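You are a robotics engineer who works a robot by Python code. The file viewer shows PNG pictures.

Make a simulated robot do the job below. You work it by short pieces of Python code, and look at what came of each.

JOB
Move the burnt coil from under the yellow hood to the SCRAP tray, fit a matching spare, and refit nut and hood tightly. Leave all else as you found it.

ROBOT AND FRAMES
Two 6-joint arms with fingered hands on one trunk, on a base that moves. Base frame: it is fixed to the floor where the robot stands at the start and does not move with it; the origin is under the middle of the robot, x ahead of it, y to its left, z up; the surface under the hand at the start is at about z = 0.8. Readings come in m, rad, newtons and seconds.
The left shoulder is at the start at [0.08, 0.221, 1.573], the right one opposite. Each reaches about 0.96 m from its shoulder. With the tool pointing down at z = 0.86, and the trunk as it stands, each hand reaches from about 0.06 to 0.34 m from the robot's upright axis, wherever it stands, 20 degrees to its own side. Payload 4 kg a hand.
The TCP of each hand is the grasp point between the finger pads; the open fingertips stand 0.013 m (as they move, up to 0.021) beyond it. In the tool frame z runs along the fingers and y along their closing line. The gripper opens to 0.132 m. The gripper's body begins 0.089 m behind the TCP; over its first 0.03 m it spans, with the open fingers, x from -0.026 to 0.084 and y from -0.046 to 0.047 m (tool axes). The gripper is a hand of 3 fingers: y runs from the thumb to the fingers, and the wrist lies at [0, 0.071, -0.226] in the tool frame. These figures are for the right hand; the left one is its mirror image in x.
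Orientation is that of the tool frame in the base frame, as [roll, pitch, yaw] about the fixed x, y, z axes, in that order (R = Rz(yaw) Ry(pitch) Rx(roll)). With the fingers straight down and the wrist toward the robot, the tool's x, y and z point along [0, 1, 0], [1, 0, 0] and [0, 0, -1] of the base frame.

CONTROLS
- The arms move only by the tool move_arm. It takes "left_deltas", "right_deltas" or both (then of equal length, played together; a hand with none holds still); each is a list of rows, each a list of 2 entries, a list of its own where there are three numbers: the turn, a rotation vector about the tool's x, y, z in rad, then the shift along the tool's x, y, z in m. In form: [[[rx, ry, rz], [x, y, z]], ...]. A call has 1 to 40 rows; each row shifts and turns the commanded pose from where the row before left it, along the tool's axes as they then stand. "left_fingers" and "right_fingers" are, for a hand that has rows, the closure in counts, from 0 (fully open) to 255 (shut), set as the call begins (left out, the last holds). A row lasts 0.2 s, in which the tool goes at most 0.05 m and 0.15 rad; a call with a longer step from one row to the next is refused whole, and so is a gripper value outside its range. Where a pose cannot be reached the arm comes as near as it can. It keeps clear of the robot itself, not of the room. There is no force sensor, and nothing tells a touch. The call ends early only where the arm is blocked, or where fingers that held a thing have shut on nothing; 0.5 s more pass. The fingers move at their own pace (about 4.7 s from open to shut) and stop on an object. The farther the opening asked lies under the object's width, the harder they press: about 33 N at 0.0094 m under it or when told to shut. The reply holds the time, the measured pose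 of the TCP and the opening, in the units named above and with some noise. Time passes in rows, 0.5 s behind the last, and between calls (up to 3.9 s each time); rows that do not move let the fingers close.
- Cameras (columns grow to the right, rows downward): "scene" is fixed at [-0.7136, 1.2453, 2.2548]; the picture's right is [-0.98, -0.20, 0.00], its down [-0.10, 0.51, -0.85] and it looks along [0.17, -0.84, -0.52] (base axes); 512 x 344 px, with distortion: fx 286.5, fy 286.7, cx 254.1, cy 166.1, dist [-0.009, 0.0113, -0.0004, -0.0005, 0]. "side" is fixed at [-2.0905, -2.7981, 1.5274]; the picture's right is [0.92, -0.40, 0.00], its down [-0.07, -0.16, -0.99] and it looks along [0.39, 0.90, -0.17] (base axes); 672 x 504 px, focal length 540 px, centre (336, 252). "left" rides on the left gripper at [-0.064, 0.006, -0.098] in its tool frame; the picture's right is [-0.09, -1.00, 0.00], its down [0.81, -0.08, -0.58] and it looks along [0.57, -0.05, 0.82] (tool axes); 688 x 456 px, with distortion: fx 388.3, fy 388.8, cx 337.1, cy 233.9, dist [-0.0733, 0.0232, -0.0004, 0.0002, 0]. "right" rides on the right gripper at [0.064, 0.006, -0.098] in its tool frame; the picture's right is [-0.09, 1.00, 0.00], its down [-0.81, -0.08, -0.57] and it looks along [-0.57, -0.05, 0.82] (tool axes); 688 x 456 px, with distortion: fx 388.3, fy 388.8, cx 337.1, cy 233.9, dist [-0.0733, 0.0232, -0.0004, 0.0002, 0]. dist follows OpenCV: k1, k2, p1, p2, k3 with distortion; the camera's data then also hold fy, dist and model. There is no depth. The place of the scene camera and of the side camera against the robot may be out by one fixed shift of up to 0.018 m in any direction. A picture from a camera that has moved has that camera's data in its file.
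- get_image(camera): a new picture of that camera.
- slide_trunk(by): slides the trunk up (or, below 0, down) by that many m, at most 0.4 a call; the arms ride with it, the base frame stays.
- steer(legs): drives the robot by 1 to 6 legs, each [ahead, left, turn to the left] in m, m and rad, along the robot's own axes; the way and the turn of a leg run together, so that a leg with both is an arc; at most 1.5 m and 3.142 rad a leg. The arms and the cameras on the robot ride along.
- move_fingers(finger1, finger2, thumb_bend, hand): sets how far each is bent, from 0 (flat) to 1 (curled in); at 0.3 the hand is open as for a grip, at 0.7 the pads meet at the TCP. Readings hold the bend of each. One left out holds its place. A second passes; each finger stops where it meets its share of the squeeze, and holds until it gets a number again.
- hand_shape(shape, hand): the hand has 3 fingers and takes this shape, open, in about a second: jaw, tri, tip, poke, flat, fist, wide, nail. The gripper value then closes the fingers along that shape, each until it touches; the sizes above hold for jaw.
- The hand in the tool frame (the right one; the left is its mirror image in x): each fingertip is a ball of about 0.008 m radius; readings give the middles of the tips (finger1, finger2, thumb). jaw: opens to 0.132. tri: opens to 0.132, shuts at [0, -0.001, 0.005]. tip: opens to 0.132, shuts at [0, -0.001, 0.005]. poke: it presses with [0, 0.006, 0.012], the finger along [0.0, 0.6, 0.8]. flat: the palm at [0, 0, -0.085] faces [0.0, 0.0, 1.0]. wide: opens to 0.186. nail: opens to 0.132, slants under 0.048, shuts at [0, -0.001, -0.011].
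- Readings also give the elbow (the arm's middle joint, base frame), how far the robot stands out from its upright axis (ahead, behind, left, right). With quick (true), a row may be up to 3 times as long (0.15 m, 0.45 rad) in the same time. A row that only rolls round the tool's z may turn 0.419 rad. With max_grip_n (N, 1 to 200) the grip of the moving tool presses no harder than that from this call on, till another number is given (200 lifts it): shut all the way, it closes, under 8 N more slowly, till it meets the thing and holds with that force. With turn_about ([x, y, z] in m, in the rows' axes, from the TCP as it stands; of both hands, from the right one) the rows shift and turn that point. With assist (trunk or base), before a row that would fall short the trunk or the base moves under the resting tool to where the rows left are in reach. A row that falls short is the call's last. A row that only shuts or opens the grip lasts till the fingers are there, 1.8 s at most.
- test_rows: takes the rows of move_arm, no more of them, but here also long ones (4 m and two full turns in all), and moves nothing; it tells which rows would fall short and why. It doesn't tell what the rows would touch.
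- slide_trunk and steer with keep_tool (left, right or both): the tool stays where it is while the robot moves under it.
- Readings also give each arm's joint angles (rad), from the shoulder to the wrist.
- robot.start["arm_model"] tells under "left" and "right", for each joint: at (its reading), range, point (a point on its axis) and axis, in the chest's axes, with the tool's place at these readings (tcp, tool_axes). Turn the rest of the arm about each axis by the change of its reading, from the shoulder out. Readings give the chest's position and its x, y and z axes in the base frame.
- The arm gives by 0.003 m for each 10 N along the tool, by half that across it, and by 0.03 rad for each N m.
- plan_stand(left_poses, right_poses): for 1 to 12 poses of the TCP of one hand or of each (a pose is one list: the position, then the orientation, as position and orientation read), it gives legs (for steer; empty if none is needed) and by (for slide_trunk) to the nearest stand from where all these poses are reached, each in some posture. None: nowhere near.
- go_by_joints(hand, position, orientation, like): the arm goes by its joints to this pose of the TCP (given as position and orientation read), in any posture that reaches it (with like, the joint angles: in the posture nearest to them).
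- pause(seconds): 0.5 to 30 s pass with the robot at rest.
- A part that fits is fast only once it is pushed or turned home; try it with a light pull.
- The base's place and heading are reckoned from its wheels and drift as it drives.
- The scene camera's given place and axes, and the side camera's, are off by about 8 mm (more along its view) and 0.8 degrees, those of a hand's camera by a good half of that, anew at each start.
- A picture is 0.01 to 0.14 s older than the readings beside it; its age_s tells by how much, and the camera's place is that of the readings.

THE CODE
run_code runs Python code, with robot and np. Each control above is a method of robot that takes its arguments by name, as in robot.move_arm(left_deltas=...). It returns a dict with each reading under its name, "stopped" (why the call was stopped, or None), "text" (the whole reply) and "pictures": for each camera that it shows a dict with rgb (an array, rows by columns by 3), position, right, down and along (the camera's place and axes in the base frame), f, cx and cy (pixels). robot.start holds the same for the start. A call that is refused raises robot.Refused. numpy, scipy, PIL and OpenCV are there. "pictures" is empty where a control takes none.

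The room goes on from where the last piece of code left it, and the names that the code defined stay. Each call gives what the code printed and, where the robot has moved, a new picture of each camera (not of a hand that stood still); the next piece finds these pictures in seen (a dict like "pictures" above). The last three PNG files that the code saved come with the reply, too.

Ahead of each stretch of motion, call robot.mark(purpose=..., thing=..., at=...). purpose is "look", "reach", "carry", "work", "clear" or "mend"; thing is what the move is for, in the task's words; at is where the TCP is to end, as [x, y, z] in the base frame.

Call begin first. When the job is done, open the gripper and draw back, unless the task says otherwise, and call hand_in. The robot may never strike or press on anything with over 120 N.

Request:
begin()

```text
The code runs in /workdir/runs/start0.
clock: 0.0
left_position: [0.6773, 0.1888, 1.0756]
left_orientation: [-3.134, 0.001, 1.571]
left_grip_width: 0.1319
left_shape: jaw
left_bend: [0.3, 0.3, 0.3]
left_fingertips: [[-0.0121, 0.0741, 0.0052], [0.0117, 0.0741, 0.0048], [0.0002, -0.0752, 0.004]]
left_joint angles: [-0.049, 1.182, 0.0, 0.01, 0.033, -1.892, 0.047]
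left_elbow: [0.44, 0.2029, 1.4643]
right_position: [0.5807, -0.3187, 0.9482]
right_orientation: [-3.138, -0.001, 1.57]
right_grip_width: 0.1316
right_shape: jaw
right_bend: [0.3, 0.3, 0.3]
right_fingertips: [[0.0118, 0.0735, 0.0043], [-0.0123, 0.0744, 0.0046], [0.0002, -0.0748, 0.0041]]
right_joint angles: [0.173, 0.628, 0.0, 0.71, -0.122, -2.025, -0.187]
right_elbow: [0.328, -0.2624, 1.2887]
trunk travel left (down, up): [-0.825, 0.015]
robot x, y, heading: [-0.0049, -0.0016, -0.003]
stands out: [0.806, 0.29, 0.295, 0.365]
chest position: [0.0058, -0.0009, 1.5717]
chest axes: [[1.0, 0.0, -0.0039], [0.0, 1.0, 0.0004], [0.0039, -0.0004, 1.0]]
at 0 s; pictures: scene, right, left, side
```

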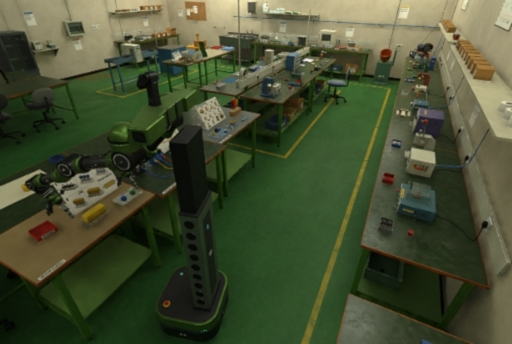

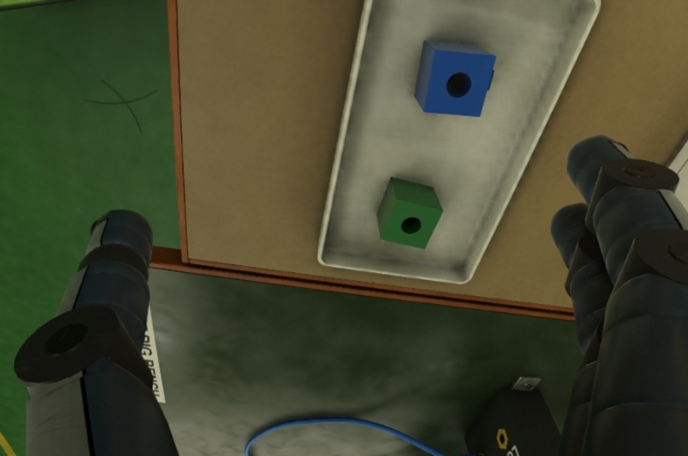

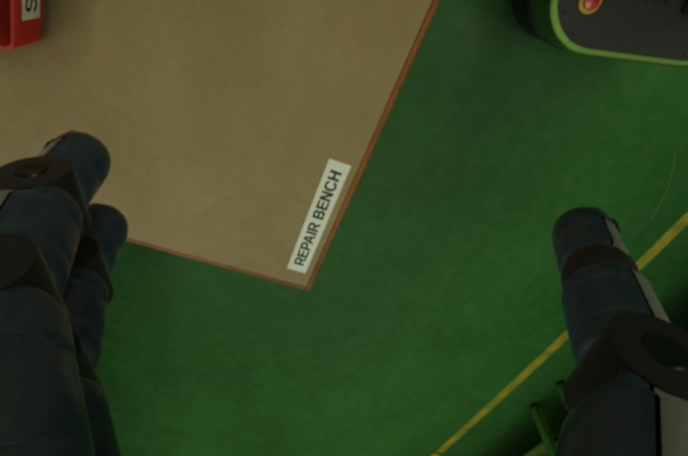

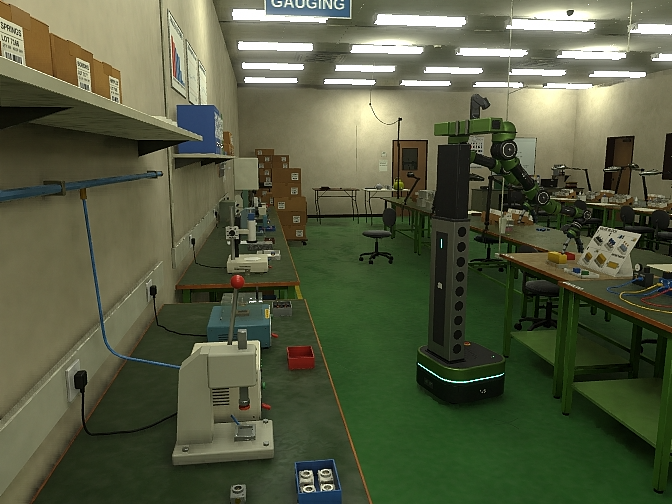

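```python
import numpy as np, cv2, json
from PIL import Image
S=robot.start
print([k for k in S.keys()])
print(S['arm_model'])
P=S['pictures']
for k,v in P.items():
    print(k,{a:(b if a!='rgb' else b.shape) for a,b in v.items()})
def crop(p,box,s,name):
    im=Image.fromarray(p['rgb'] if isinstance(p,dict) else p).crop(box)
    im=im.resize((int(im.width*s),int(im.height*s)),Image.BICUBIC); im.save(name)
crop(P['scene'],(0,140,180,300),6,'a.png')
crop(P['side'],(490,190,672,320),6,'b.png')
```

```text
['stopped', 'text', 'clock', 'left_position', 'left_orientation', 'left_grip_width', 'left_shape', 'left_bend', 'left_fingertips', 'left_joint angles', 'left_elbow', 'right_position', 'right_orientation', 'right_grip_width', 'right_shape', 'right_bend', 'right_fingertips', 'right_joint angles', 'right_elbow', 'trunk travel left (down, up)', 'robot x, y, heading', 'stands out', 'chest position', 'chest axes', 'pictures', 'arm_model']
{'left': {'at': [-0.04817, 1.18229, 0.0, 0.01134, 0.03246, -1.89229, 0.0473], 'range': [[-1.8675, 1.8675], [-1.15192, 2.16421], [0.0, 0.0], [0.03491, 2.56563], [-2.86234, 2.86234], [-2.00713, 2.00713], [-3.00197, 3.00197]], 'point': [[0.0735, 0.2215, 0.104], [0.0739, 0.2214, 0.0003], [0.178, 0.2164, -0.0419], [0.4353, 0.204, -0.1052], [0.5233, 0.1997, -0.1804], [0.7396, 0.1892, -0.2652], [0.6947, 0.1892, -0.319]], 'axis': [[-0.0039, 0.0004, 1.0], [-0.0482, -0.9988, 0.0002], [0.0, 0.0, 0.0], [-0.0482, -0.9988, 0.0002], [-0.93, 0.045, 0.3647], [-0.0364, -0.9989, 0.0304], [0.6409, 0.0001, 0.7677]], 'slides': [False, False, False, False, False, False, False], 'tcp': [0.6694, 0.1892, -0.491], 'tool_axes': [[0.0001, 1.0, -0.0001], [1.0, -0.0001, 0.0025], [0.0025, -0.0001, -1.0]]}, 'right': {'at': [0.17191, 0.62797, 0.0, 0.71087, -0.12217, -2.02388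, -0.18623], 'range': [[-1.8675, 1.8675], [-1.15192, 2.16421], [0.0, 0.0], [0.03491, 2.56563], [-2.86234, 2.86234], [-2.00713, 2.00713], [-3.00197, 3.00197]], 'point': [[0.0735, -0.2202, 0.1041], [0.0739, -0.2202, 0.0005], [0.1394, -0.2316, -0.0903], [0.3223, -0.2633, -0.2797], [0.4188, -0.2801, -0.3414], [0.642, -0.3188, -0.394], [0.5974, -0.3188, -0.4479]], 'axis': [[0.0039, -0.0004, -1.0], [-0.1712, -0.9852, -0.0003], [0.0, 0.0, 0.0], [-0.1712, -0.9852, -0.0003], [0.9597, -0.1667, -0.2262], [-0.1427, -0.9826, 0.1185], [-0.6377, -0.0003, -0.7703]], 'slides': [False, False, False, False, False, False, False], 'tcp': [0.5728, -0.3189, -0.6201], 'tool_axes': [[0.0, 1.0, -0.0004], [1.0, 0.0, 0.0067], [0.0067, -0.0004, -1.0]]}}
scene {'position': array([-0.7136,  1.2453,  2.2548]), 'right': array([-0.9808, -0.1951,  0.    ]), 'down': array([-0.1014,  0.5097, -0.8543]), 'along': array([ 0.1667, -0.8379, -0.5197]), 'f': 286.5, 'cx': 254.1, 'cy': 166.1, 'fy': 286.7, 'dist': array([-0.009 ,  0.0113, -0.0004, -0.0005,  0.    ]), 'model': 'radial', 'age_s': 0.026, 'rgb': (344, 512, 3)}
right {'position': array([ 0.5852, -0.2561,  1.0456]), 'right': array([ 9.956e-01, -9.350e-02, -2.000e-04]), 'down': array([-0.0764, -0.8138,  0.5761]), 'along': array([-0.054 , -0.5736, -0.8173]), 'f': 388.3, 'cx': 337.1, 'cy': 233.9, 'fy': 388.8, 'dist': array([-0.0733,  0.0232, -0.0004,  0.0002,  0.    ]), 'model': 'radial', 'age_s': 0.039, 'rgb': (456, 688, 3)}
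left {'position': array([0.684 , 0.1249, 1.1741]), 'right': array([-0.9958, -0.0913,  0.0054]), 'down': array([-0.0715,  0.8141,  0.5763]), 'along': array([-0.0571,  0.5735, -0.8172]), 'f': 388.3, 'cx': 337.1, 'cy': 233.9, 'fy': 388.8, 'dist': array([-0.0733,  0.0232, -0.0004,  0.0002,  0.    ]), 'model': 'radial', 'age_s': 0.042, 'rgb': (456, 688, 3)}
side {'position': array([-2.0905, -2.7981,  1.5274]), 'right': array([ 0.9168, -0.3993,  0.    ]), 'down': array([-0.0678, -0.1556, -0.9855]), 'along': array([ 0.3935,  0.9035, -0.1698]), 'f': 540.0, 'cx': 336.0, 'cy': 252.0, 'age_s': 0.015, 'rgb': (504, 672, 3)}
at 0 s; pictures: a.png, b.png
```

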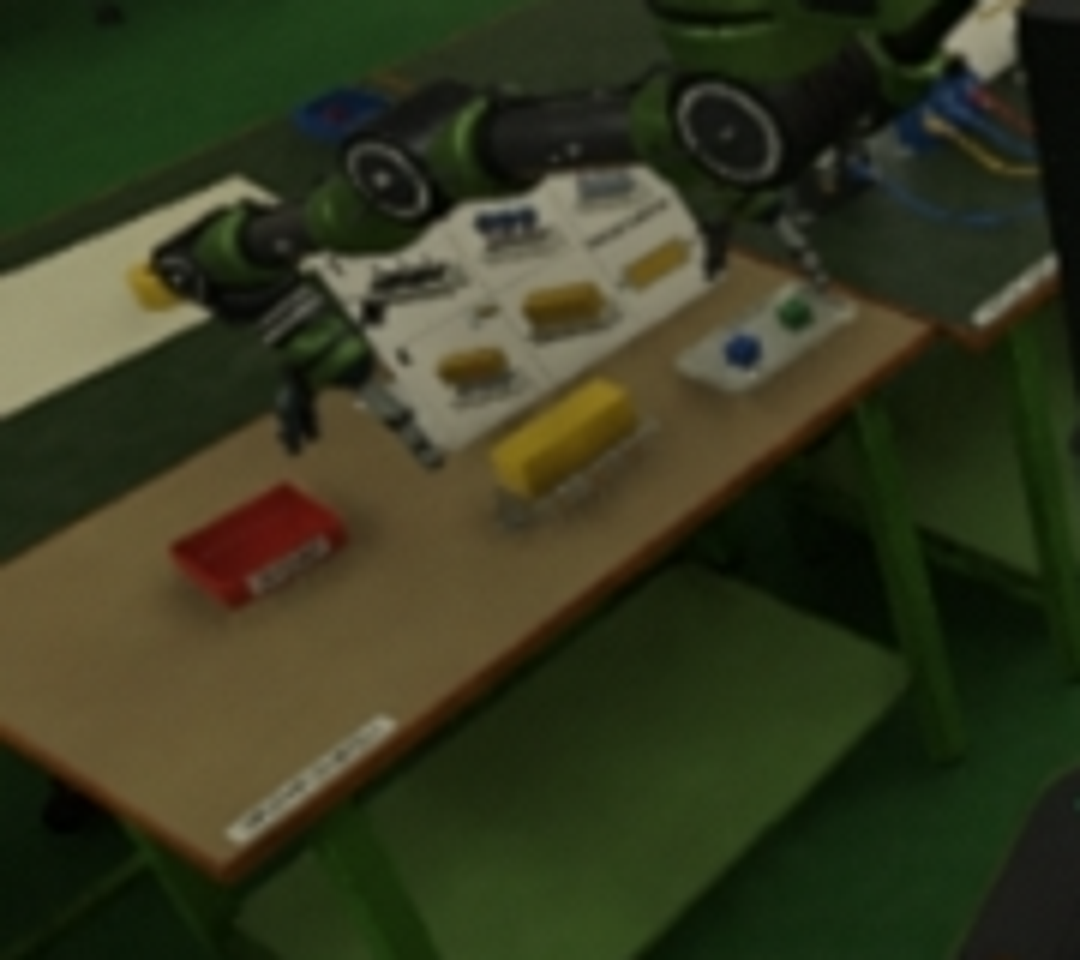

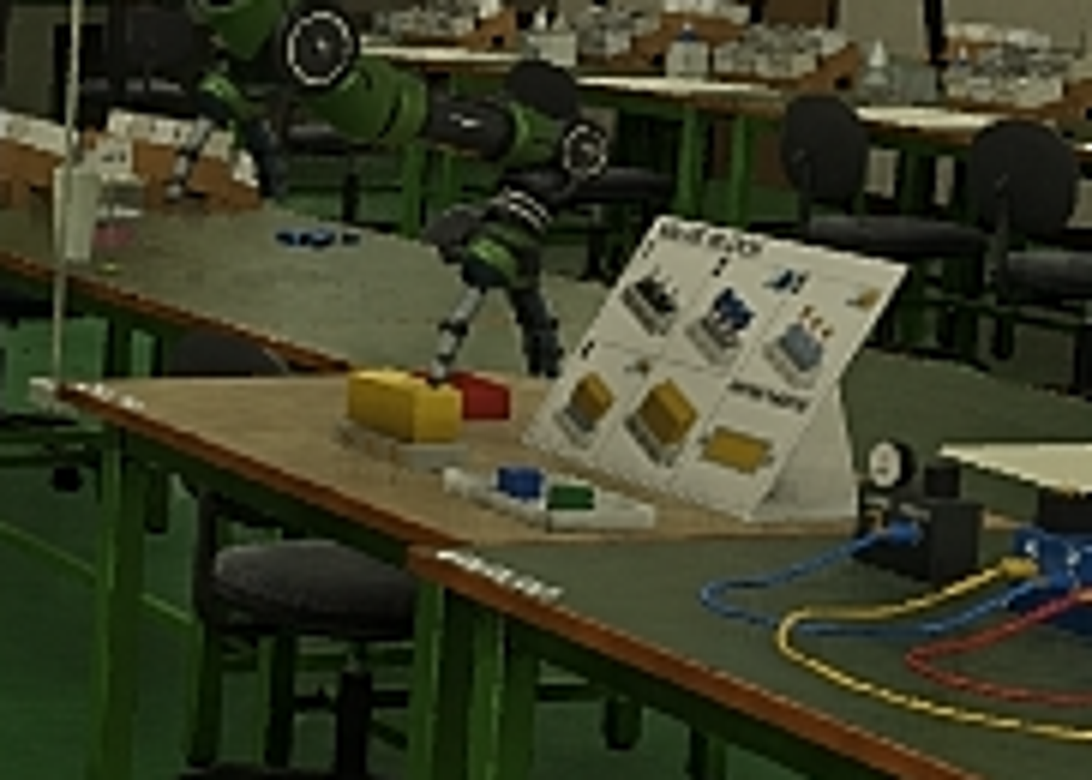

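```python
from scipy.spatial.transform import Rotation as Rot
np.set_printoptions(precision=4,suppress=True,linewidth=160)
def K(p): return np.array([[p['f'],0,p['cx']],[0,p.get('fy',p['f']),p['cy']],[0,0,1.]])
def D(p): return np.array(p.get('dist',np.zeros(5)),float)
def Rc(p): return np.array([p['right'],p['down'],p['along']]).T
def ray(p,uv):
    n=cv2.undistortPoints(np.array([[uv]],float),K(p),D(p))[0,0]
    d=Rc(p)@np.array([n[0],n[1],1.]); return np.array(p['position']),d/np.linalg.norm(d)
def onz(p,uv,z):
    o,d=ray(p,uv); return o+d*(z-o[2])/d[2]
def proj(p,X):
    X=np.atleast_2d(X).astype(float); c=(X-p['position'])@Rc(p)
    return cv2.projectPoints(c,np.zeros(3),np.zeros(3),K(p),D(p))[0][:,0]
def tri(*obs):
    A=np.zeros((3,3));b=np.zeros(3)
    for p,uv in obs:
        o,d=ray(p,uv);M=np.eye(3)-np.outer(d,d);A+=M;b+=M@o
    X=np.linalg.solve(A,b)
    return X,[np.round(proj(p,X)[0]-uv,1) for p,uv in obs]
sc=lambda x,y:((x+.5)/6-.5,140+(y+.5)/6-.5)
sd=lambda x,y:(490+(x+.5)/6-.5,190+(y+.5)/6-.5)
print('corner',tri((P['scene'],sc(225,872)),(P['left'],(308,288))))
print('corner2',tri((P['scene'],sc(935,322)),(P['right'],(183,263))))
for n,uv in dict(h1=(492,450),h2=(527,470),h3=(632,395),h4=(600,377)).items(): print(n,onz(P['scene'],sc(*uv),.88))
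print('hood',tri((P['scene'],sc(562,423)),(P['side'],sd(405,380))))
print('red',tri((P['scene'],sc(258,535)),(P['side'],sd(465,380))))
print('blue',tri((P['scene'],sc(742,345)),(P['side'],sd(520,472)),(P['right'],(458,84))))
print('green',tri((P['scene'],sc(794,308)),(P['side'],sd(570,488)),(P['right'],(411,224))))
for uv in [(445,452),(722,275)]: print('plac',onz(P['scene'],sc(*uv),.8))
print('plac top',tri((P['scene'],sc(303,260)),(P['side'],sd(660,215))))
for uv in [(308,288),(437,0),(130,242)]: print(onz(P['left'],uv,.8))
for uv in [(183,263),(168,0),(570,315)]: print(onz(P['right'],uv,.8))
def avg(cam,n=8):
    ps=[robot.get_image(camera=cam)['pictures'][cam] for i in range(n)]
    p=dict(ps[-1]); p['rgb']=np.mean([q['rgb'].astype(float) for q in ps],0).round().astype(np.uint8)
    for k in ['position','right','down','along']: p[k]=np.mean([q[k] for q in ps],0)
    return p
a=avg('side');crop(a,(570,215,650,285),12,'b.png')
```

```text
corner (array([0.694 , 0.4605, 0.8259]), [array([ 1.8, -0. ]), array([-5.4,  4.4])])
corner2 (array([ 0.4508, -0.4376,  0.8356]), [array([-0.8,  1.8]), array([-4., 21.])])
h1 [ 0.8189 -0.0662  0.88  ]
h2 [ 0.7531 -0.0429  0.88  ]
h3 [ 0.7192 -0.1922  0.88  ]
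h4 [ 0.7819 -0.2164  0.88  ]
hood (array([ 0.7294, -0.0911,  0.9064]), [array([0.5, 1.1]), array([ 0.8, -1. ])])
red (array([1.0096, 0.0907, 0.8519]), [array([0.1, 0.1]), array([ 0.1, -0.1])])
blue (array([ 0.6491, -0.3209,  0.8524]), [array([0.7, 2. ]), array([-0.6, -1.4]), array([18.2, 23.1])])
green (array([ 0.6268, -0.4069,  0.8512]), [array([0.6, 2.2]), array([-0.5, -1.1]), array([14.6, 22. ])])
plac [ 0.9639 -0.1275  0.8   ]
plac [ 0.8475 -0.5487  0.8   ]
plac top (array([ 1.0554, -0.1312,  1.0783]), [array([0.2, 0.4]), array([ 0.2, -0.3])])
[0.6879 0.477  0.8   ]
[0.5958 0.1395 0.8   ]
[0.9078 0.4216 0.8   ]
[ 0.4393 -0.4459  0.8   ]
[ 0.49   -0.2612  0.8   ]
[ 0.7775 -0.5413  0.8   ]
at 0 s; pictures: b.png
```

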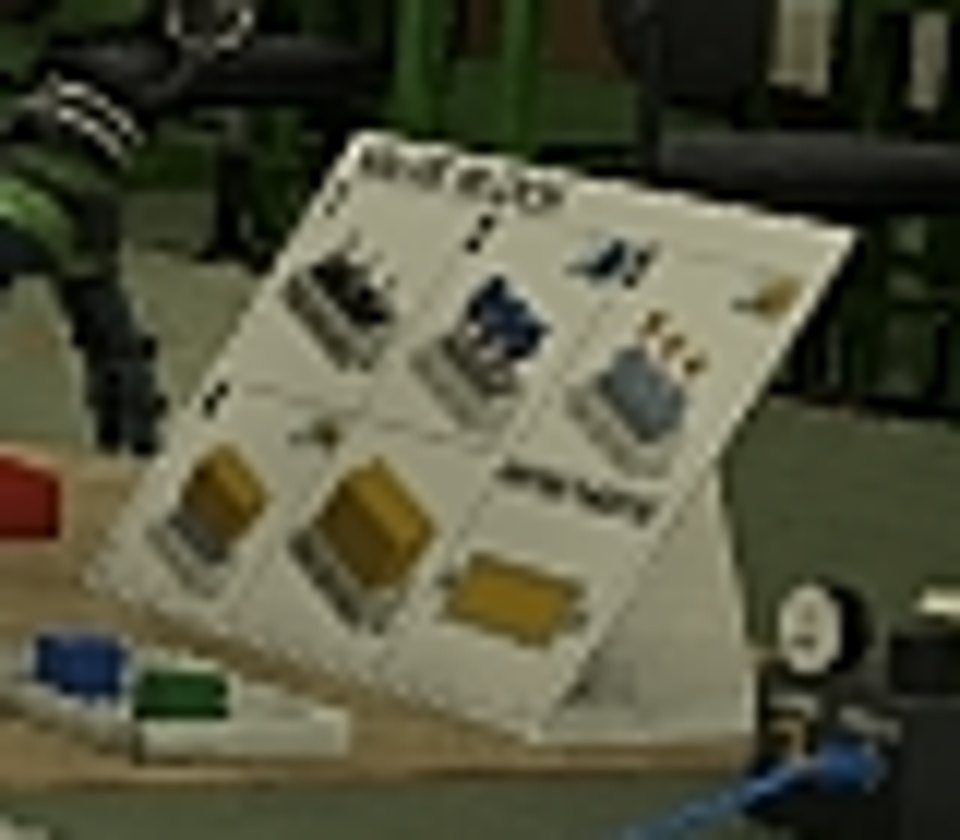

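```python
from scipy.optimize import least_squares
AM=S['arm_model']; ST=dict(S)
JI=[0,1,3,4,5,6]
def fk(h,q,full=False):
    m=AM[h];R=np.eye(3);t=np.zeros(3);pts=[]
    for i in range(7):
        p=np.array(m['point'][i]);pts.append(R@p+t)
        if i==2: continue
        a=np.array(m['axis'][i]);a=a/np.linalg.norm(a)
        Ri=cv2.Rodrigues(a*(q[i]-m['at'][i]))[0]
        t=t+R@(p-Ri@p);R=R@Ri
    out=(R@np.array(m['tcp'])+t,R@np.array(m['tool_axes']).T)
    return out+(np.array(pts),) if full else out
def chest(st=None,dz=0):
    st=st or ST
    return np.array(st['chest position'])+[0,0,dz],np.array(st['chest axes']).T
def ik(h,p,R,q0,ch):
    c,C=ch;pl=C.T@(np.array(p)-c);Rl=C.T@R
    rg=np.array(AM[h]['range'])[JI]
    def f(x):
        q=np.zeros(7);q[JI]=x;a,b=fk(h,q)
        return np.r_[a-pl,0.3*cv2.Rodrigues(b@Rl.T)[0].ravel()]
    x0=np.clip(np.array(q0)[JI],rg[:,0]+1e-3,rg[:,1]-1e-3)
    r=least_squares(f,x0,bounds=(rg[:,0],rg[:,1]),max_nfev=60)
    q=np.zeros(7);q[JI]=r.x
    return q,np.linalg.norm(r.fun)
def Rdown(yaw_y):
    # fingers down, tool y (thumb -> fingers) at this heading, degrees
    a=np.radians(yaw_y);y=np.array([np.cos(a),np.sin(a),0]);z=np.array([0,0,-1.]);return np.array([np.cross(y,z),y,z]).T
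def ikall(h,p,R,ch,n=8):
    rs=np.random.RandomState(0);rg=np.array(AM[h]['range']);out=[]
    seeds=[[0,.3,0,1.2,a,b,c] for a,b,c in [(0,-1,0),(0,-1,2.5),(0,-1,-2.5),(2.5,1,0),(-2.5,1,0),(1.5,-1,-1.5),(-1.5,-1,1.5),(2.5,1,2),(-2.5,1,-2)]]
    for s in seeds[:n]:
        q,e=ik(h,p,R,s,ch)
        if e<1e-3 and not any(np.abs(q-o).max()<.05 for o in out): out.append(q)
    return out
for h in ['left','right']:
  for dz in [0,-.2]:
    print(h,dz)
    for yw in range(-195,166,30):
        print(' ',yw,[np.round(q[JI],2).tolist() for q in ikall(h,[.745,-.11,.87],Rdown(yw),chest(dz=dz),3)])
```

```text
left 0
  -195 []
  -165 []
  -135 []
  -105 []
  -75 []
  -45 []
  -15 []
  15 []
  45 []
  75 []
  105 []
  135 []
  165 []
left -0.2
  -195 []
  -165 []
  -135 []
  -105 []
  -75 []
  -45 []
  -15 []
  15 []
  45 []
  75 []
  105 []
  135 []
  165 []
right 0
  -195 []
  -165 []
  -135 []
  -105 []
  -75 []
  -45 []
  -15 []
  15 []
  45 []
  75 []
  105 []
  135 []
  165 []
right -0.2
  -195 [[-0.21, 0.69, 0.97, -0.35, -1.04, -2.58]]
  -165 []
  -135 [[-0.1, 0.72, 0.91, 0.47, -1.1, 2.35]]
  -105 [[-0.07, 0.86, 0.64, 0.68, -1.31, 1.78]]
  -75 []
  -45 []
  -15 []
  15 []
  45 []
  75 []
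  105 []
  135 [[-0.26, 0.8, 0.77, -0.63, -1.23, -1.99]]
  165 [[-0.21, 0.69, 0.97, -0.35, -1.04, -2.58]]
at 0 s; pictures: none, as the robot has not moved
```

```python
TH=np.radians(-15.2)
nn=np.array([np.cos(TH),np.sin(TH),0]);uu=np.array([-np.sin(TH),np.cos(TH),0]);zz=np.array([0,0,1.])
def B(n,u,z): return n*nn+u*uu+z*zz
def toB(X): X=np.array(X);return np.array([X@nn,X@uu,X@zz]).T
def RB(yaw): return Rdown(yaw+np.degrees(TH))
def chB(n,u,dz): return B(n+.01,u,1.5717+dz),Rot.from_euler('z',TH).as_matrix()
def yawrange(h,p,ch):
    s=''
    for yw in range(-180,181,20):
        sg=1 if h=='right' else -1
        q,e=ik(h,p,RB(yw),[0,.5,0,1.0,0,-1.5,-np.radians(yw)*.9*sg],ch)
        s+=('#' if e<1e-3 else '.') if yw else ('0' if e<1e-3 else '_')
    return s
for n0 in [.15,.2]:
 for dz in [-.05,-.12,-.2]:
  ch=chB(n0,.1,dz);print(n0,dz)
  for h,nm,p in [('left','hood',B(.748,.088,.87)),('left','hoodup',B(.748,.088,.97)),('right','hood',B(.748,.088,.87)),('left','scrap',B(.95,.35,.83)),('right','blue',B(.70,-.15,.82))]:
    print('   ',yawrange(h,p,ch),h,nm)
```

```text
0.15 -0.05
    ####....._..#####.. left hood
    ######..._#######.. left hoodup
    ..#####.._....##### right hood
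    ........._......... left scrap
    .########0########. right blue
0.15 -0.12
    #######.._#######.. left hood
    #####...._..#####.. left hoodup
    ..#######0######### right hood
    ........._......... left scrap
    .######.._.#######. right blue
0.15 -0.2
    #####...._.######.. left hood
    ####....._...####.. left hoodup
    ..#####.._....##### right hood
    ........._......... left scrap
    .#####..._...#####. right blue
0.2 -0.05
    #######.._#######.. left hood
    #####...._.######.. left hoodup
    ..#######0######### right hood
    ........._......... left scrap
    #########0########. right blue
0.2 -0.12
    ######..._.######.. left hood
    ####....._..#####.. left hoodup
    ..######._...###### right hood
    .#......._.......#. left scrap
    .######.._..######. right blue
0.2 -0.2
    ####....._..#####.. left hood
    ###......_...####.. left hoodup
    ..#####.._....##### right hood
    .###....._.....###. left scrap
    .#####..._...#####. right blue
at 0 s; pictures: none, as the robot has not moved
```

```python
for uv,z in [((553,10),.27),((515,10),.15),((570,50),.27),((687,65),.27)]: print(onz(P['left'],uv,z))
crop(P['scene'],(40,220,260,344),4.5,'a.png')
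crop(P['side'],(400,280,672,440),4,'b.png')
for uv in [(308,288),(437,0)]: print(toB(onz(P['left'],uv,.8)))
for uv in [(183,263),(168,0)]: print(toB(onz(P['right'],uv,.8)))
for n0,u0 in [(.2,.1),(.2,.03),(.2,-.03)]:
 for dz in [0,-.05,-.1,-.2]:
  ch=chB(n0,u0,dz);print(n0,u0,dz)
  for h,nm,p in [('left','hood',B(.735,.095,.87)),('right','hood',B(.735,.095,.87)),('left','scrap',B(.94,.35,.83)),('left','blue',B(.70,-.15,.82)),('right','blue',B(.70,-.15,.82))]:
    print('   ',yawrange(h,p,ch),h,nm)
```

```text
[0.2237 0.1507 0.27  ]
[0.2536 0.1647 0.15  ]
[0.155  0.2217 0.27  ]
[-0.1317  0.2207  0.27  ]
[0.5388 0.6407 0.8   ]
[0.5384 0.2908 0.8   ]
[ 0.5408 -0.3151  0.8   ]
[ 0.5414 -0.1236  0.8   ]
0.2 0.1 0
    #####...._.######.. left hood
    ..######._....##### right hood
    ........._......... left scrap
    ........._......... left blue
    #########0########. right blue
0.2 0.1 -0.05
    #########0#######.. left hood
    ..#######0######### right hood
    ........._......... left scrap
    ........._......... left blue
    #########0########. right blue
0.2 0.1 -0.1
    ######..._#######.. left hood
    ..#######_...###### right hood
    .#......._........# left scrap
    ........._....##... left blue
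    .######.._.#######. right blue
0.2 0.1 -0.2
    ####....._..#####.. left hood
    ..#####.._.....#### right hood
    .####...._.....###. left scrap
    ###......_.#####... left blue
    .#####..._...#####. right blue
0.2 0.03 0
    #######.._#######.. left hood
    ..#####.._.....#### right hood
    ........._......... left scrap
    ........._......... left blue
    .########0######### right blue
0.2 0.03 -0.05
    #########0#######.. left hood
    ..#######_....##### right hood
    ........._......... left scrap
    #........_...###... left blue
    .########0######### right blue
0.2 0.03 -0.1
    ######..._.######.. left hood
    ..#######0######### right hood
    ........._......... left scrap
    ###......_..####... left blue
    .#######._..####### right blue
0.2 0.03 -0.2
    #####...._...####.. left hood
    ..######._.....#### right hood
    .####...._.....#### left scrap
    ######..#0######... left blue
    .#####..._...#####. right blue
0.2 -0.03 0
    #########0########. left hood
    ...###..._.......## right hood
    ........._......... left scrap
    #........_....##... left blue
    .########_.######## right blue
0.2 -0.03 -0.05
    ########._########. left hood
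    ...####.._.....#### right hood
    ........._......... left scrap
    ###......_..####... left blue
    .########0######### right blue
0.2 -0.03 -0.1
    ######..._..######. left hood
    ...######_....##### right hood
    ........._......... left scrap
    #####...._######... left blue
    .#######._..####### right blue
0.2 -0.03 -0.2
    #####...._...#####. left hood
    ...#####._.....#### right hood
    .###....._......### left scrap
    #####...._######... left blue
    .######.._....##### right blue
at 0 s; pictures: a.png, b.png
```

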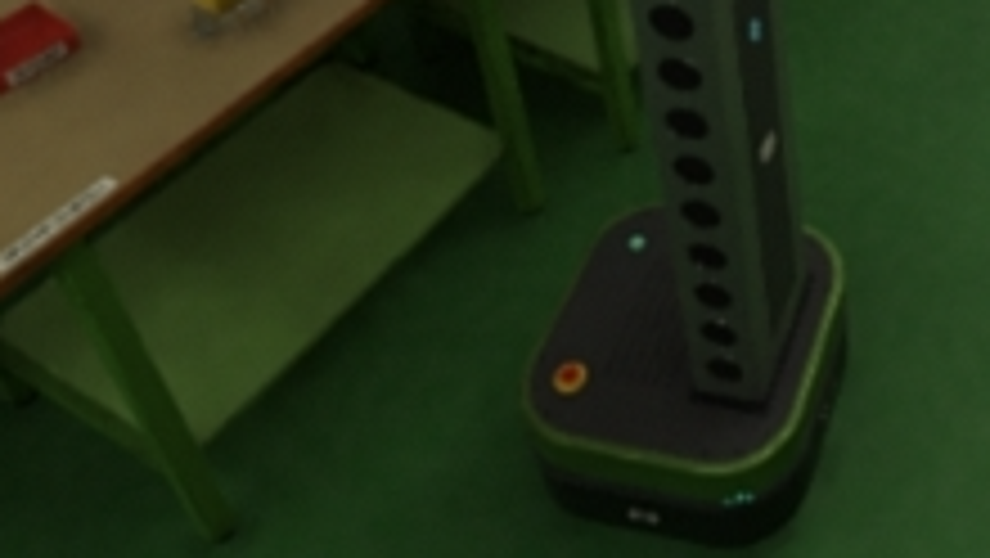

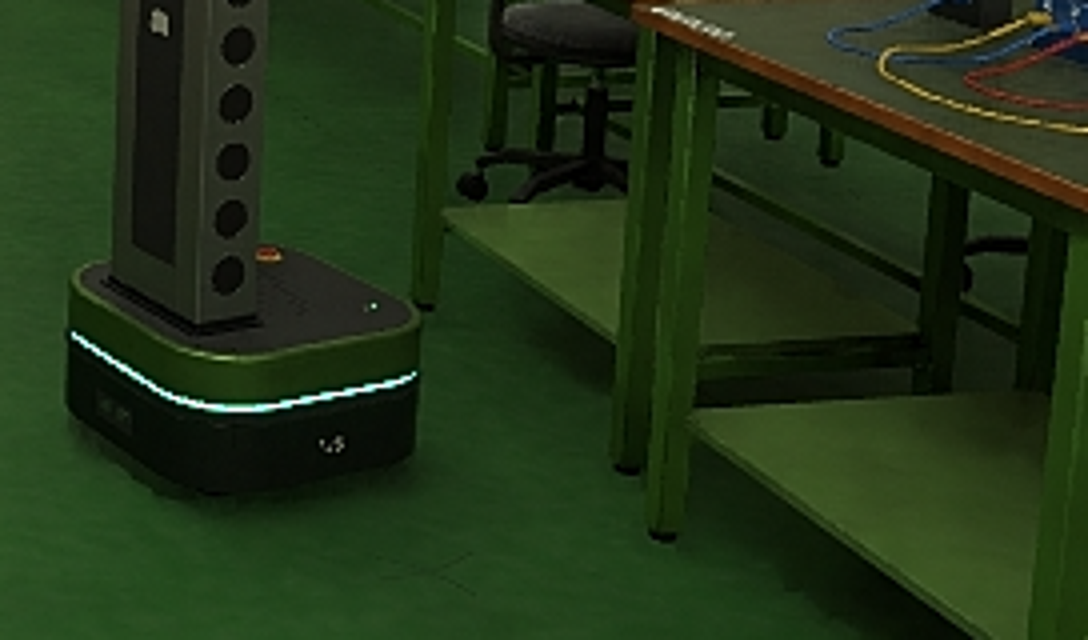

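```python
def upd(r):
    for k,v in r.items():
        if k not in('pictures','text'): ST[k]=v
    return r
def pose(h,st=None):
    st=st or ST
    return np.array(st[h+'_position']),Rot.from_euler('xyz',st[h+'_orientation']).as_matrix()
def show(h):
    p,R=pose(h);y=toB(R[:,1]);print(h,'B',toB(p),'yaw %.1f'%np.degrees(np.arctan2(y[1],y[0])),'z',toB(R[:,2]),'w',ST[h+'_grip_width'],'bend',ST[h+'_bend'],'q',ST[h+'_joint angles'],'stop',ST['stopped'],'t',ST['clock'])
t=B(.21,.06,0)[:2]-np.array([-.0049,-.0016]);th=TH+.003
V=np.array([[np.sin(th),-(1-np.cos(th))],[1-np.cos(th),np.sin(th)]])/th
l=np.linalg.solve(V,t)
robot.mark(purpose='reach',thing='yellow hood',at=B(.89,.25,1.076).tolist())
r=upd(robot.steer(legs=[[l[0],l[1],th]]));print(r['text']);show('left');show('right')
```

```text
clock: 2.6
left_position: [0.9269, 0.0052, 1.0773]
left_orientation: [-3.134, -0.002, 1.304]
left_grip_width: 0.1319
left_shape: jaw
left_bend: [0.3, 0.3, 0.3]
left_fingertips: [[-0.0121, 0.0741, 0.0052], [0.0117, 0.0741, 0.0048], [0.0002, -0.0752, 0.004]]
left_joint angles: [-0.049, 1.176, 0.0, 0.023, 0.031, -1.901, 0.047]
left_elbow: [0.7024, 0.0874, 1.4677]
right_position: [0.6982, -0.4585, 0.9471]
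right_orientation: [-3.139, 0.0, 1.303]
right_grip_width: 0.1316
right_shape: jaw
right_bend: [0.3, 0.3, 0.3]
right_fingertips: [[0.0118, 0.0735, 0.0043], [-0.0123, 0.0744, 0.0046], [0.0002, -0.0748, 0.0041]]
right_joint angles: [0.171, 0.63, 0.0, 0.707, -0.122, -2.023, -0.187]
right_elbow: [0.4714, -0.3408, 1.2915]
trunk travel left (down, up): [-0.825, 0.015]
robot x, y, heading: [0.2226, 0.0065, -0.265]
stands out: [0.807, 0.29, 0.295, 0.365]
chest position: [0.2303, 0.0002, 1.5715]
chest axes: [[0.9643, -0.2647, -0.0048], [0.2647, 0.9643, 0.0004], [0.0046, -0.0017, 1.0]]
left B [0.8931 0.248  1.0773] yaw -0.1 z [-0.0076  0.002  -1.    ] w 0.1319 bend [0.3, 0.3, 0.3] q [-0.049, 1.176, 0.0, 0.023, 0.031, -1.901, 0.047] stop None t 2.6
right B [ 0.794  -0.2594  0.9471] yaw -0.1 z [-0.0026  0.     -1.    ] w 0.1316 bend [0.3, 0.3, 0.3] q [0.171, 0.63, 0.0, 0.707, -0.122, -2.023, -0.187] stop None t 2.6
at 3 s; pictures: scene, right, left, side
```

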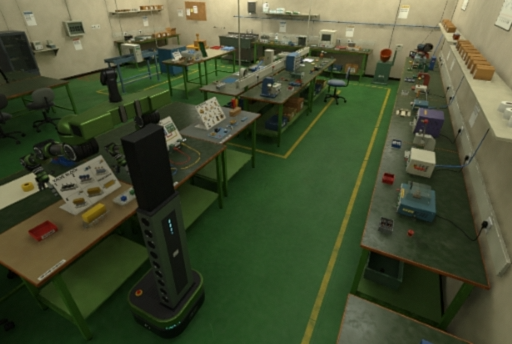

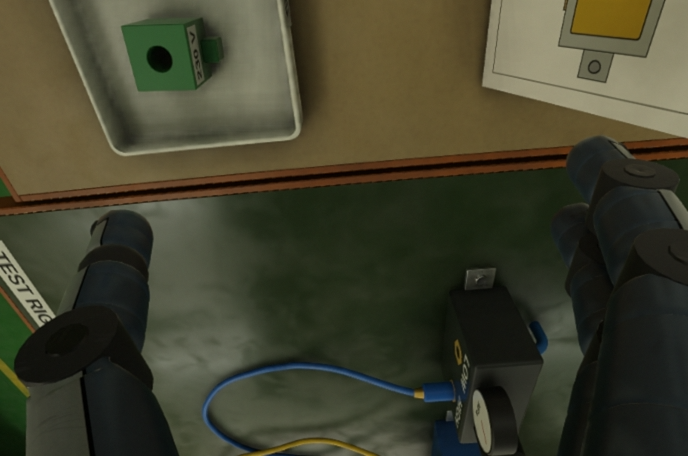

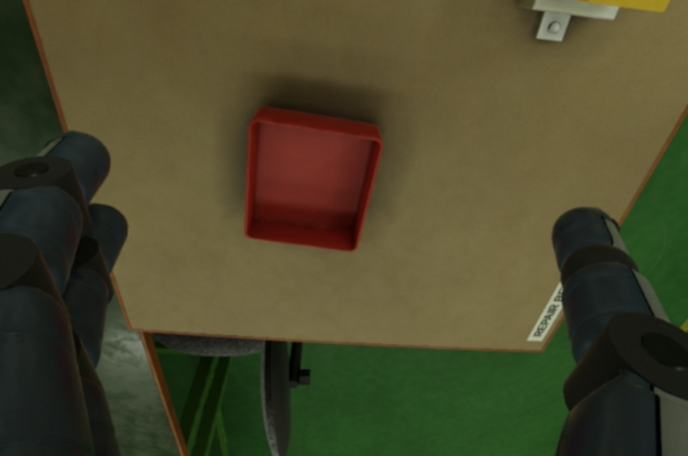

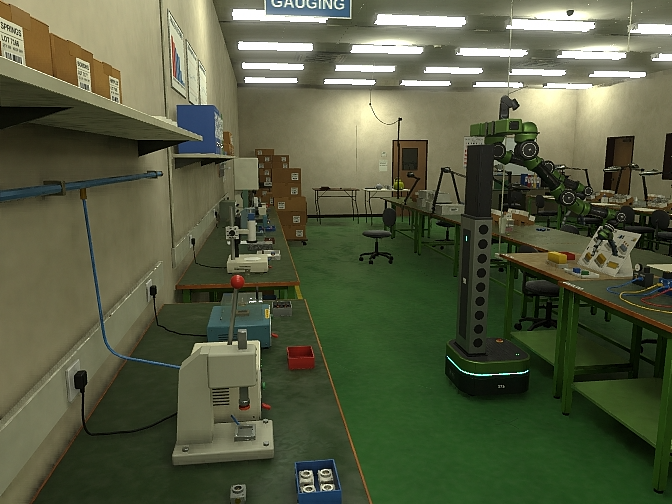

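```python
L1=avg('left',4);R1=avg('right',4);C1=avg('scene',8)
crop(R1,(100,0,260,120),6,'a.png');crop(C1,(45,145,145,235),10,'b.png')
for uv in [(553,27),(537,38),(563,41),(535,10),(615,19)]: print('block',toB(onz(L1,uv,.805)))
print('hood',toB(onz(L1,(668,10),.88)))
for uv in [(250,120),(383,139),(358,250),(245,236)]: print('scrap',toB(onz(L1,uv,.84)))
for uv in [(545,351),(687,110),(130,331)]: print('bench',toB(onz(L1,uv,.80)))
print('green',tri((R1,(160,58)),(P['right'],(411,224))), toB(tri((R1,(160,58)),(P['right'],(411,224)))[0]))
print('corner',tri((L1,(545,351)),(P['left'],(308,289))))
print('placard corner',toB(onz(R1,(482,85),.8)))
def Rtilt(yaw,tilt,about=None):
    return Rot.from_rotvec((-uu if about is None else about)*np.radians(tilt)).as_matrix()@RB(yaw)
ch=chest()
for p,yw,tl in [((.70,.12,1.03),-115,10),((.68,.14,1.03),-120,10),((.66,.14,1.02),-115,8)]:
    R=Rtilt(yw,tl);print(p,yw,tl,ikall('left',B(*p),R,ch,3))
def campose(h,p,R):
    pp,RR=pose(h,S);c=P[h];d=dict(c)
    d['position']=p+R@(RR.T@(c['position']-pp))
    for k in['right','down','along']: d[k]=R@(RR.T@c[k])
    return d
pts=np.array([B(.963,.127,.8),B(.963,-.31,.8),B(1.07,.127,1.07),B(1.07,-.31,1.07),B(.7,.18,.88),B(.7,.0,.88),B(.76,.18,.88),B(.76,0,.88)])
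for p,yw,tl in [((.70,.12,1.03),-115,10),((.68,.14,1.03),-120,10),((.66,.14,1.02),-115,8),((.68,.14,1.02),-115,16)]:
    print(proj(campose('left',B(*p),Rtilt(yw,tl)),pts).round().tolist())
for z in [.86,.9,.95,1.0]: print(z,ikall('left',B(.73,.09,z),RB(-180),ch,3))
```

```text
block [0.7069 0.2068 0.805 ]
block [0.7178 0.2169 0.805 ]
block [0.6935 0.2166 0.805 ]
block [0.7275 0.1959 0.805 ]
block [0.6545 0.1944 0.805 ]
hood [0.6701 0.1828 0.88  ]
scrap [0.9632 0.3022 0.84  ]
scrap [0.8446 0.3095 0.84  ]
scrap [0.8519 0.436  0.84  ]
scrap [0.9728 0.4278 0.84  ]
bench [0.5327 0.638  0.8   ]
bench [0.5366 0.2633 0.8   ]
bench [1.1589 0.6431 0.8   ]
green (array([ 0.6208, -0.4011,  0.8333]), [array([-0.4,  1.3]), array([ 0.7, -0.8])]) [ 0.7043 -0.2243  0.8333]
corner (array([0.6866, 0.4684, 0.8079]), [array([-0.5,  1.5]), array([ 1.1, -1.6])])
placard corner [ 0.8832 -0.2631  0.8   ]
(0.7, 0.12, 1.03) -115 10 [array([-0.5907,  0.0676,  0.    ,  1.7516, -0.8001, -1.7387, -1.5294]), array([-0.5908,  0.0677,  0.    ,  1.7515,  2.3417,  1.7389,  1.6124])]
(0.68, 0.14, 1.03) -120 10 [array([-0.5778, -0.0216,  0.    ,  1.8501, -0.799 , -1.6802, -1.6117])]
(0.66, 0.14, 1.02) -115 8 [array([-0.5948, -0.0352,  0.    ,  1.8449, -0.7835, -1.7585, -1.5371])]
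[[406.0, 238.0], [108.0, 321.0], [483.0, 526.0], [96.0, 567.0], [423.0, 9.0], [151.0, 116.0], [441.0, 102.0], [202.0, 184.0]]
[[410.0, 249.0], [135.0, 344.0], [500.0, 526.0], [140.0, 576.0], [395.0, 50.0], [156.0, 166.0], [422.0, 130.0], [208.0, 221.0]]
[[402.0, 280.0], [116.0, 352.0], [472.0, 564.0], [100.0, 597.0], [410.0, 100.0], [163.0, 187.0], [428.0, 175.0], [209.0, 243.0]]
[[387.0, 230.0], [99.0, 312.0], [455.0, 495.0], [107.0, 538.0], [394.0, 36.0], [128.0, 140.0], [413.0, 120.0], [183.0, 199.0]]
0.86 [array([-0.4833,  0.1338,  0.    ,  1.1942, -0.4605, -0.7431, -2.407 ])]
0.9 [array([-0.4834,  0.0993,  0.    ,  1.3586, -0.4077, -0.861 , -2.4829])]
0.95 [array([-0.4834,  0.0785,  0.    ,  1.5308, -0.3652, -1.0013, -2.5539])]
1.0 [array([-0.4835,  0.0785,  0.    ,  1.6762, -0.3377, -1.1379, -2.6109])]
at 3 s; pictures: a.png, b.png
```

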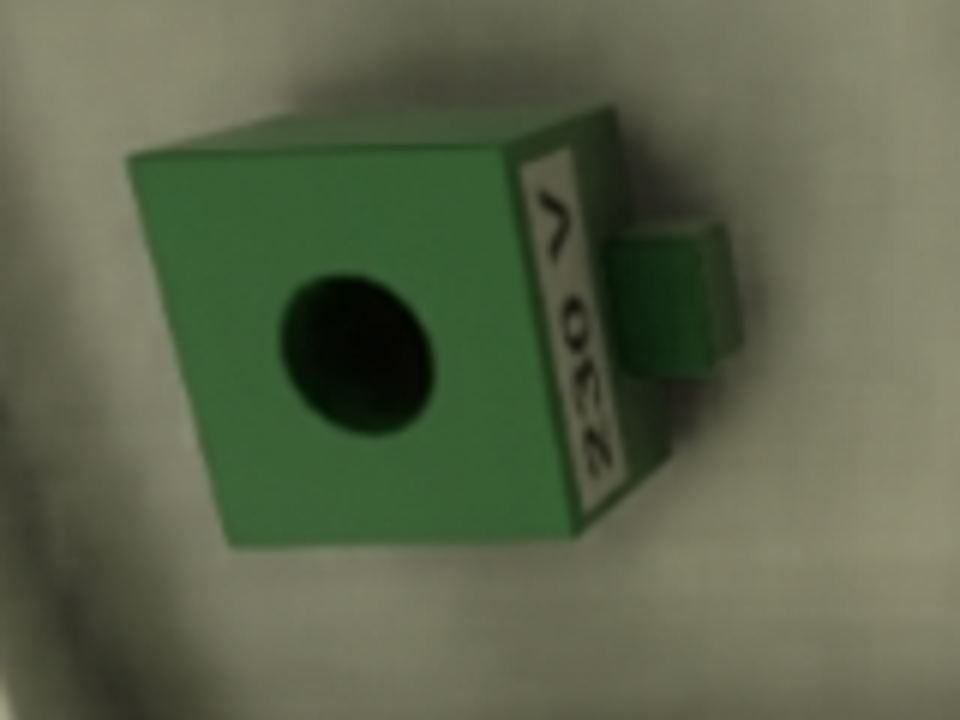

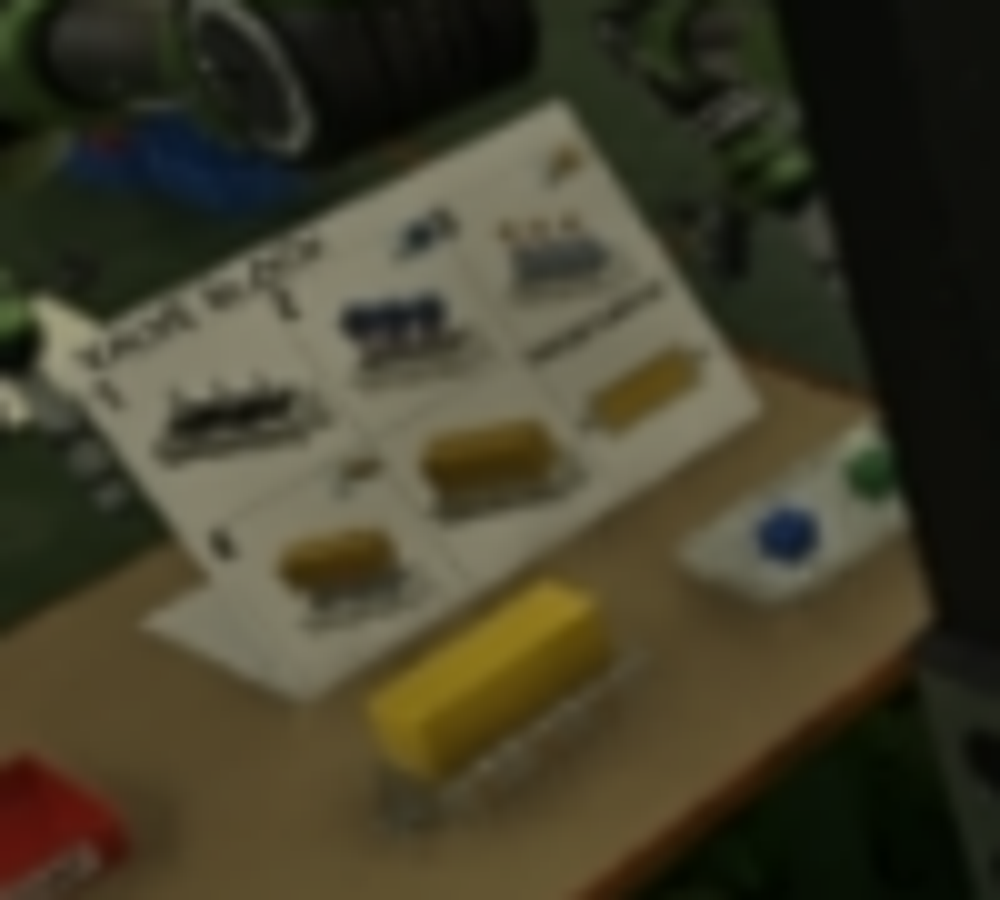

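```python
from scipy.spatial.transform import Slerp
def rv(R): return Rot.from_matrix(R).as_rotvec()
def resample(path,ds=.04,da=.13,ease=True):
    ps=np.array([p for p,R in path]);Rs=Rot.from_matrix([R for p,R in path])
    c=[0]
    for i in range(1,len(path)):
        c.append(c[-1]+max(np.linalg.norm(ps[i]-ps[i-1])/ds,(Rs[i-1].inv()*Rs[i]).magnitude()/da,1e-6))
    c=np.array(c);sl=Slerp(c,Rs)
    if ease and c[-1]>1.5:
        n=int(np.ceil(c[-1]+1));w=np.ones(n);w[0]=w[-1]=.5
    else: w=np.ones(max(1,int(np.ceil(c[-1]))))
    t=np.minimum(np.cumsum(w)/w.sum()*c[-1],c[-1])
    return [(np.array([np.interp(x,c,ps[:,k]) for k in range(3)]),sl(x).as_matrix()) for x in t]
def torows(start,poses):
    p,R=start;rows=[]
    for q,Q in poses:
        rows.append([rv(R.T@Q).tolist(),(R.T@(q-p)).tolist()]);p,R=q,Q
    return rows
def jpath(h,start,q0,end,n=30,seed=None):
    ch=chest();qa,_=ik(h,*start,q0,ch)
    if seed is None:
        sol=ikall(h,*end,ch,3);qb=min(sol,key=lambda q:np.abs(q-qa).sum())
    else: qb,_=ik(h,*end,seed,ch)
    out=[start]
    for s in np.linspace(0,1,n)[1:-1]:
        a,b=fk(h,qa+(qb-qa)*s);out.append((ch[0]+ch[1]@a,Rot.from_matrix(ch[1]@b).as_matrix()))
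    return out+[end]
def check(h,poses,dz=0,verbose=True):
    q=np.array(ST[h+'_joint angles']);ch=chest(dz=dz)
    for p,R in poses:
        q,e=ik(h,p,R,q,ch)
        if verbose or e>1e-3: print(toB(p).round(3),toB(R[:,2]).round(2),q[JI].round(2),'FAIL %.3f'%e if e>1e-3 else '')
    return q
st=pose('left');end=(B(.65,.14,1.02),Rtilt(-115,18))
ps=resample(jpath('left',st,ST['left_joint angles'],end));check('left',ps)
rows=torows(st,ps);t=robot.test_rows(left_deltas=rows);print(t['text'])
```

```text
[0.894 0.239 1.067] [ 0.02 -0.   -1.  ] [-0.07  1.1   0.16  0.01 -1.94  0.01] 
[0.894 0.221 1.049] [ 0.06 -0.01 -1.  ] [-0.11  1.13  0.05 -0.05 -1.81 -0.07] 
[0.891 0.204 1.032] [ 0.1  -0.02 -0.99] [-0.14  1.11  0.03 -0.1  -1.73 -0.14] FAIL 0.003
[0.886 0.187 1.016] [ 0.14 -0.03 -0.99] [-0.18  1.09  0.03 -0.15 -1.67 -0.21] FAIL 0.007
[0.877 0.172 1.003] [ 0.17 -0.05 -0.98] [-0.22  1.06  0.03 -0.2  -1.62 -0.27] FAIL 0.013
[0.866 0.157 0.992] [ 0.19 -0.06 -0.98] [-0.26  1.04  0.03 -0.26 -1.56 -0.33] FAIL 0.021
[0.852 0.144 0.983] [ 0.21 -0.07 -0.97] [-0.3   1.02  0.03 -0.31 -1.52 -0.38] FAIL 0.031
[0.836 0.133 0.976] [ 0.23 -0.08 -0.97] [-0.34  0.99  0.03 -0.37 -1.48 -0.43] FAIL 0.042
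[0.818 0.124 0.971] [ 0.24 -0.09 -0.97] [-0.38  0.97  0.03 -0.43 -1.45 -0.47] FAIL 0.055
[0.798 0.118 0.969] [ 0.25 -0.1  -0.96] [-0.42  0.95  0.03 -0.49 -1.43 -0.52] FAIL 0.069
[0.777 0.113 0.969] [ 0.25 -0.09 -0.96] [-0.47  0.93  0.03 -0.56 -1.42 -0.55] FAIL 0.086
[0.755 0.112 0.971] [ 0.26 -0.09 -0.96] [-0.51  0.91  0.03 -0.62 -1.41 -0.59] FAIL 0.104
[0.732 0.113 0.977] [ 0.27 -0.08 -0.96] [-0.56  0.89  0.03 -0.69 -1.42 -0.62] FAIL 0.123
[0.708 0.117 0.985] [ 0.27 -0.06 -0.96] [-0.62  0.87  0.03 -0.77 -1.45 -0.64] FAIL 0.144
[0.685 0.124 0.997] [ 0.29 -0.04 -0.96] [-0.67  0.85  0.03 -0.84 -1.48 -0.66] FAIL 0.166
[0.661 0.134 1.011] [ 0.3  -0.02 -0.95] [-0.74  0.83  0.03 -0.92 -1.53 -0.67] FAIL 0.190
[0.65 0.14 1.02] [ 0.31 -0.   -0.95] [-0.77  0.82  0.03 -0.96 -1.56 -0.68] FAIL 0.202
left hand would fall short: row 3, 4, 5, 6, 7, 8, 9, 10, 11, 12, 13, 14, 15, 16, 17 (row 3: joint 3 at its end (1 is at the shoulder); short by 0.024 m and 0.122 rad; another posture of the arm reaches the last pose; with assist the robot looks for a place from which the rows are in reach)
left fingertips at the last pose, as now bent (base frame): [[0.606, -0.083, 1.002], [0.624, -0.098, 1.009], [0.708, 0.024, 1.026]]
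at 3 s; pictures: scene, side
```

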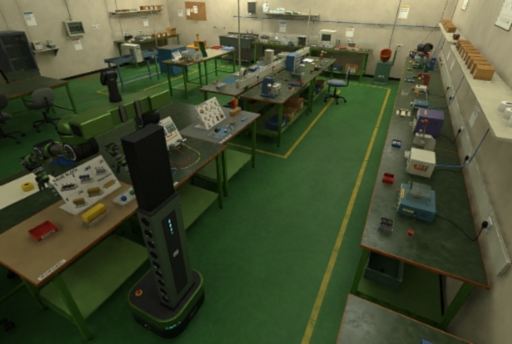

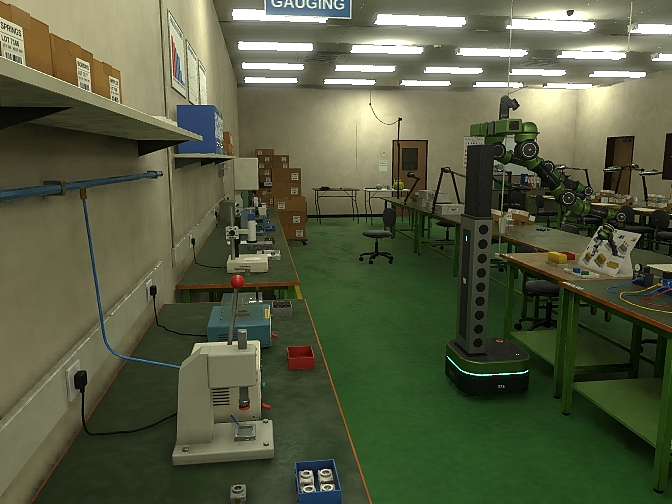

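```python
def refit(p,pairs):
    def mk(x):
        d=dict(p);Rr=Rot.from_rotvec(x[:3]).as_matrix()
        for k in['right','down','along']: d[k]=Rr@p[k]
        d['position']=p['position']+x[3:];return d
    f=lambda x:np.r_[np.concatenate([proj(mk(x),X)[0]-uv for X,uv in pairs]),x[3:]/.03]
    r=least_squares(f,np.zeros(6));print(r.x,r.fun.round(1));return mk(r.x)
s2=lambda x,y:(45+(x+.5)/10-.5,145+(y+.5)/10-.5)
SC=refit(C1,[(B(.539,.64,.8),sc(225,872)),(B(.541,-.315,.8),sc(935,322)),(B(.883,-.263,.8),s2(762,408)),(B(.704,-.224,.833),sc(794,308)),(B(.852,.436,.84),sc(228,583)),(B(.963,.302,.84),sc(288,483))])
pl=[onz(SC,s2(305,700),.8),onz(SC,s2(762,408),.8)]
s3=lambda x,y:(570+(x+.5)/12-.5,215+(y+.5)/12-.5)
SD=refit(P['side'],[(B(.539,.64,.8),sd(52,383)),(pl[0],s3(82,580)),(pl[1],s3(535,742)),(B(.704,-.224,.833),sd(570,488))])
pl+=[tri((SC,s2(562,100)),(SD,s3(855,230)))[0],tri((SC,s2(48,355)),(SD,s3(358,130)))[0]]
print(toB(pl))
HP=np.array([[0,.084,.013],[0,-.084,.013],[.028,.082,-.05],[-.028,.082,-.05],[0,-.084,-.05],[-.085,0,-.1],[0,.12,-.226]])
PLP=np.array([(1-a)*((1-b)*pl[0]+b*pl[1])+a*((1-b)*pl[3]+b*pl[2]) for a in np.linspace(0,1,30) for b in np.linspace(0,1,40)])
def clearance(h,poses):
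    hp=HP*([1,1,1] if h=='left' else [-1,1,1])
    return np.array([np.min(np.linalg.norm((p+hp@R.T)[:,None]-PLP[None],axis=2)) for p,R in poses])
for e in [(B(.65,.14,1.02),Rtilt(-115,18)),(B(.63,.18,1.03),Rtilt(-120,16))]:
    ps=resample(jpath('left',st,ST['left_joint angles'],e));print(clearance('left',ps).round(3),ikall('left',*e,chest(),3))
    print(proj(campose('left',*e),np.r_[pl,[B(.67,.18,.85),B(.67,.02,.85),B(.73,.18,.88),B(.73,.02,.88)]]).round().tolist())
```

```text
[ 0.0118  0.0118  0.0022 -0.0011 -0.0051 -0.001 ] [ 0.1 -0.3  0.2  0.2  0.   0.2 -0.2 -0.2  0.   0.7 -0.2 -0.5 -0.  -0.2 -0. ]
[ 0.0025  0.0078  0.0016 -0.004  -0.0056  0.0049] [-0.2 -0.2  0.1  0.5  0.6 -0.2 -0.5 -0.2 -0.1 -0.2  0.2]
[[ 0.8916  0.1554  0.8   ]
 [ 0.8854 -0.2648  0.8   ]
 [ 1.034  -0.2693  1.0619]
 [ 1.0428  0.154   1.063 ]]
[0.096 0.069 0.05  0.045 0.051 0.061 0.075 0.093 0.113 0.137 0.163 0.19  0.217 0.235 0.256 0.28  0.292] [array([-0.6757, -0.1397,  0.    ,  1.9101, -0.8775, -1.6788, -1.365 ]), array([-0.6759, -0.1396,  0.    ,  1.91  ,  2.2643,  1.679 ,  1.7768])]
[[400.0, 191.0], [96.0, 281.0], [134.0, 514.0], [476.0, 468.0], [382.0, 5.0], [157.0, 97.0], [411.0, 112.0], [202.0, 184.0]]
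[0.097 0.071 0.052 0.043 0.049 0.058 0.072 0.089 0.109 0.132 0.158 0.186 0.215 0.234 0.255 0.279 0.305 0.318] [array([-0.5991, -0.2443,  0.    ,  2.0387, -0.8542, -1.603 , -1.5178])]
[[385.0, 213.0], [116.0, 312.0], [159.0, 528.0], [474.0, 475.0], [331.0, 60.0], [148.0, 153.0], [369.0, 149.0], [193.0, 224.0]]
at 3 s; pictures: none, as the robot has not moved
```

```python
e=(B(.65,.21,1.03),Rtilt(-128,18,about=RB(-128)[:,1]))
print(toB(e[1][:,2]))
ps=resample(jpath('left',st,ST['left_joint angles'],e));cl=clearance('left',ps);q=ikall('left',*e,chest(),3);print(cl.round(3),q)
print(proj(campose('left',*e),np.r_[pl,[B(.67,.18,.85),B(.67,.02,.85),B(.73,.18,.88),B(.73,.02,.88)]]).round().tolist())
def eul(R): return Rot.from_matrix(R).as_euler('xyz').tolist()
if cl.min()>.04:
    robot.mark(purpose='reach',thing='yellow hood',at=e[0].tolist())
    r=upd(robot.go_by_joints(hand='left',position=e[0].tolist(),orientation=eul(e[1]),like=q[0].tolist()));show('left');print(ST['chest position'])
```

```text
[ 0.2435 -0.1902 -0.9511]
[0.099 0.077 0.057 0.043 0.036 0.042 0.052 0.066 0.083 0.103 0.125 0.149 0.175 0.188 0.203 0.22  0.239 0.26  0.283 0.295] [array([-0.3176, -0.2948,  0.    ,  2.1016, -0.5756, -1.3105, -1.7909])]
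[[419.0, 193.0], [177.0, 282.0], [210.0, 476.0], [500.0, 471.0], [324.0, 39.0], [170.0, 140.0], [370.0, 130.0], [214.0, 206.0]]
at 3 s; pictures: none, as the robot has not moved
```

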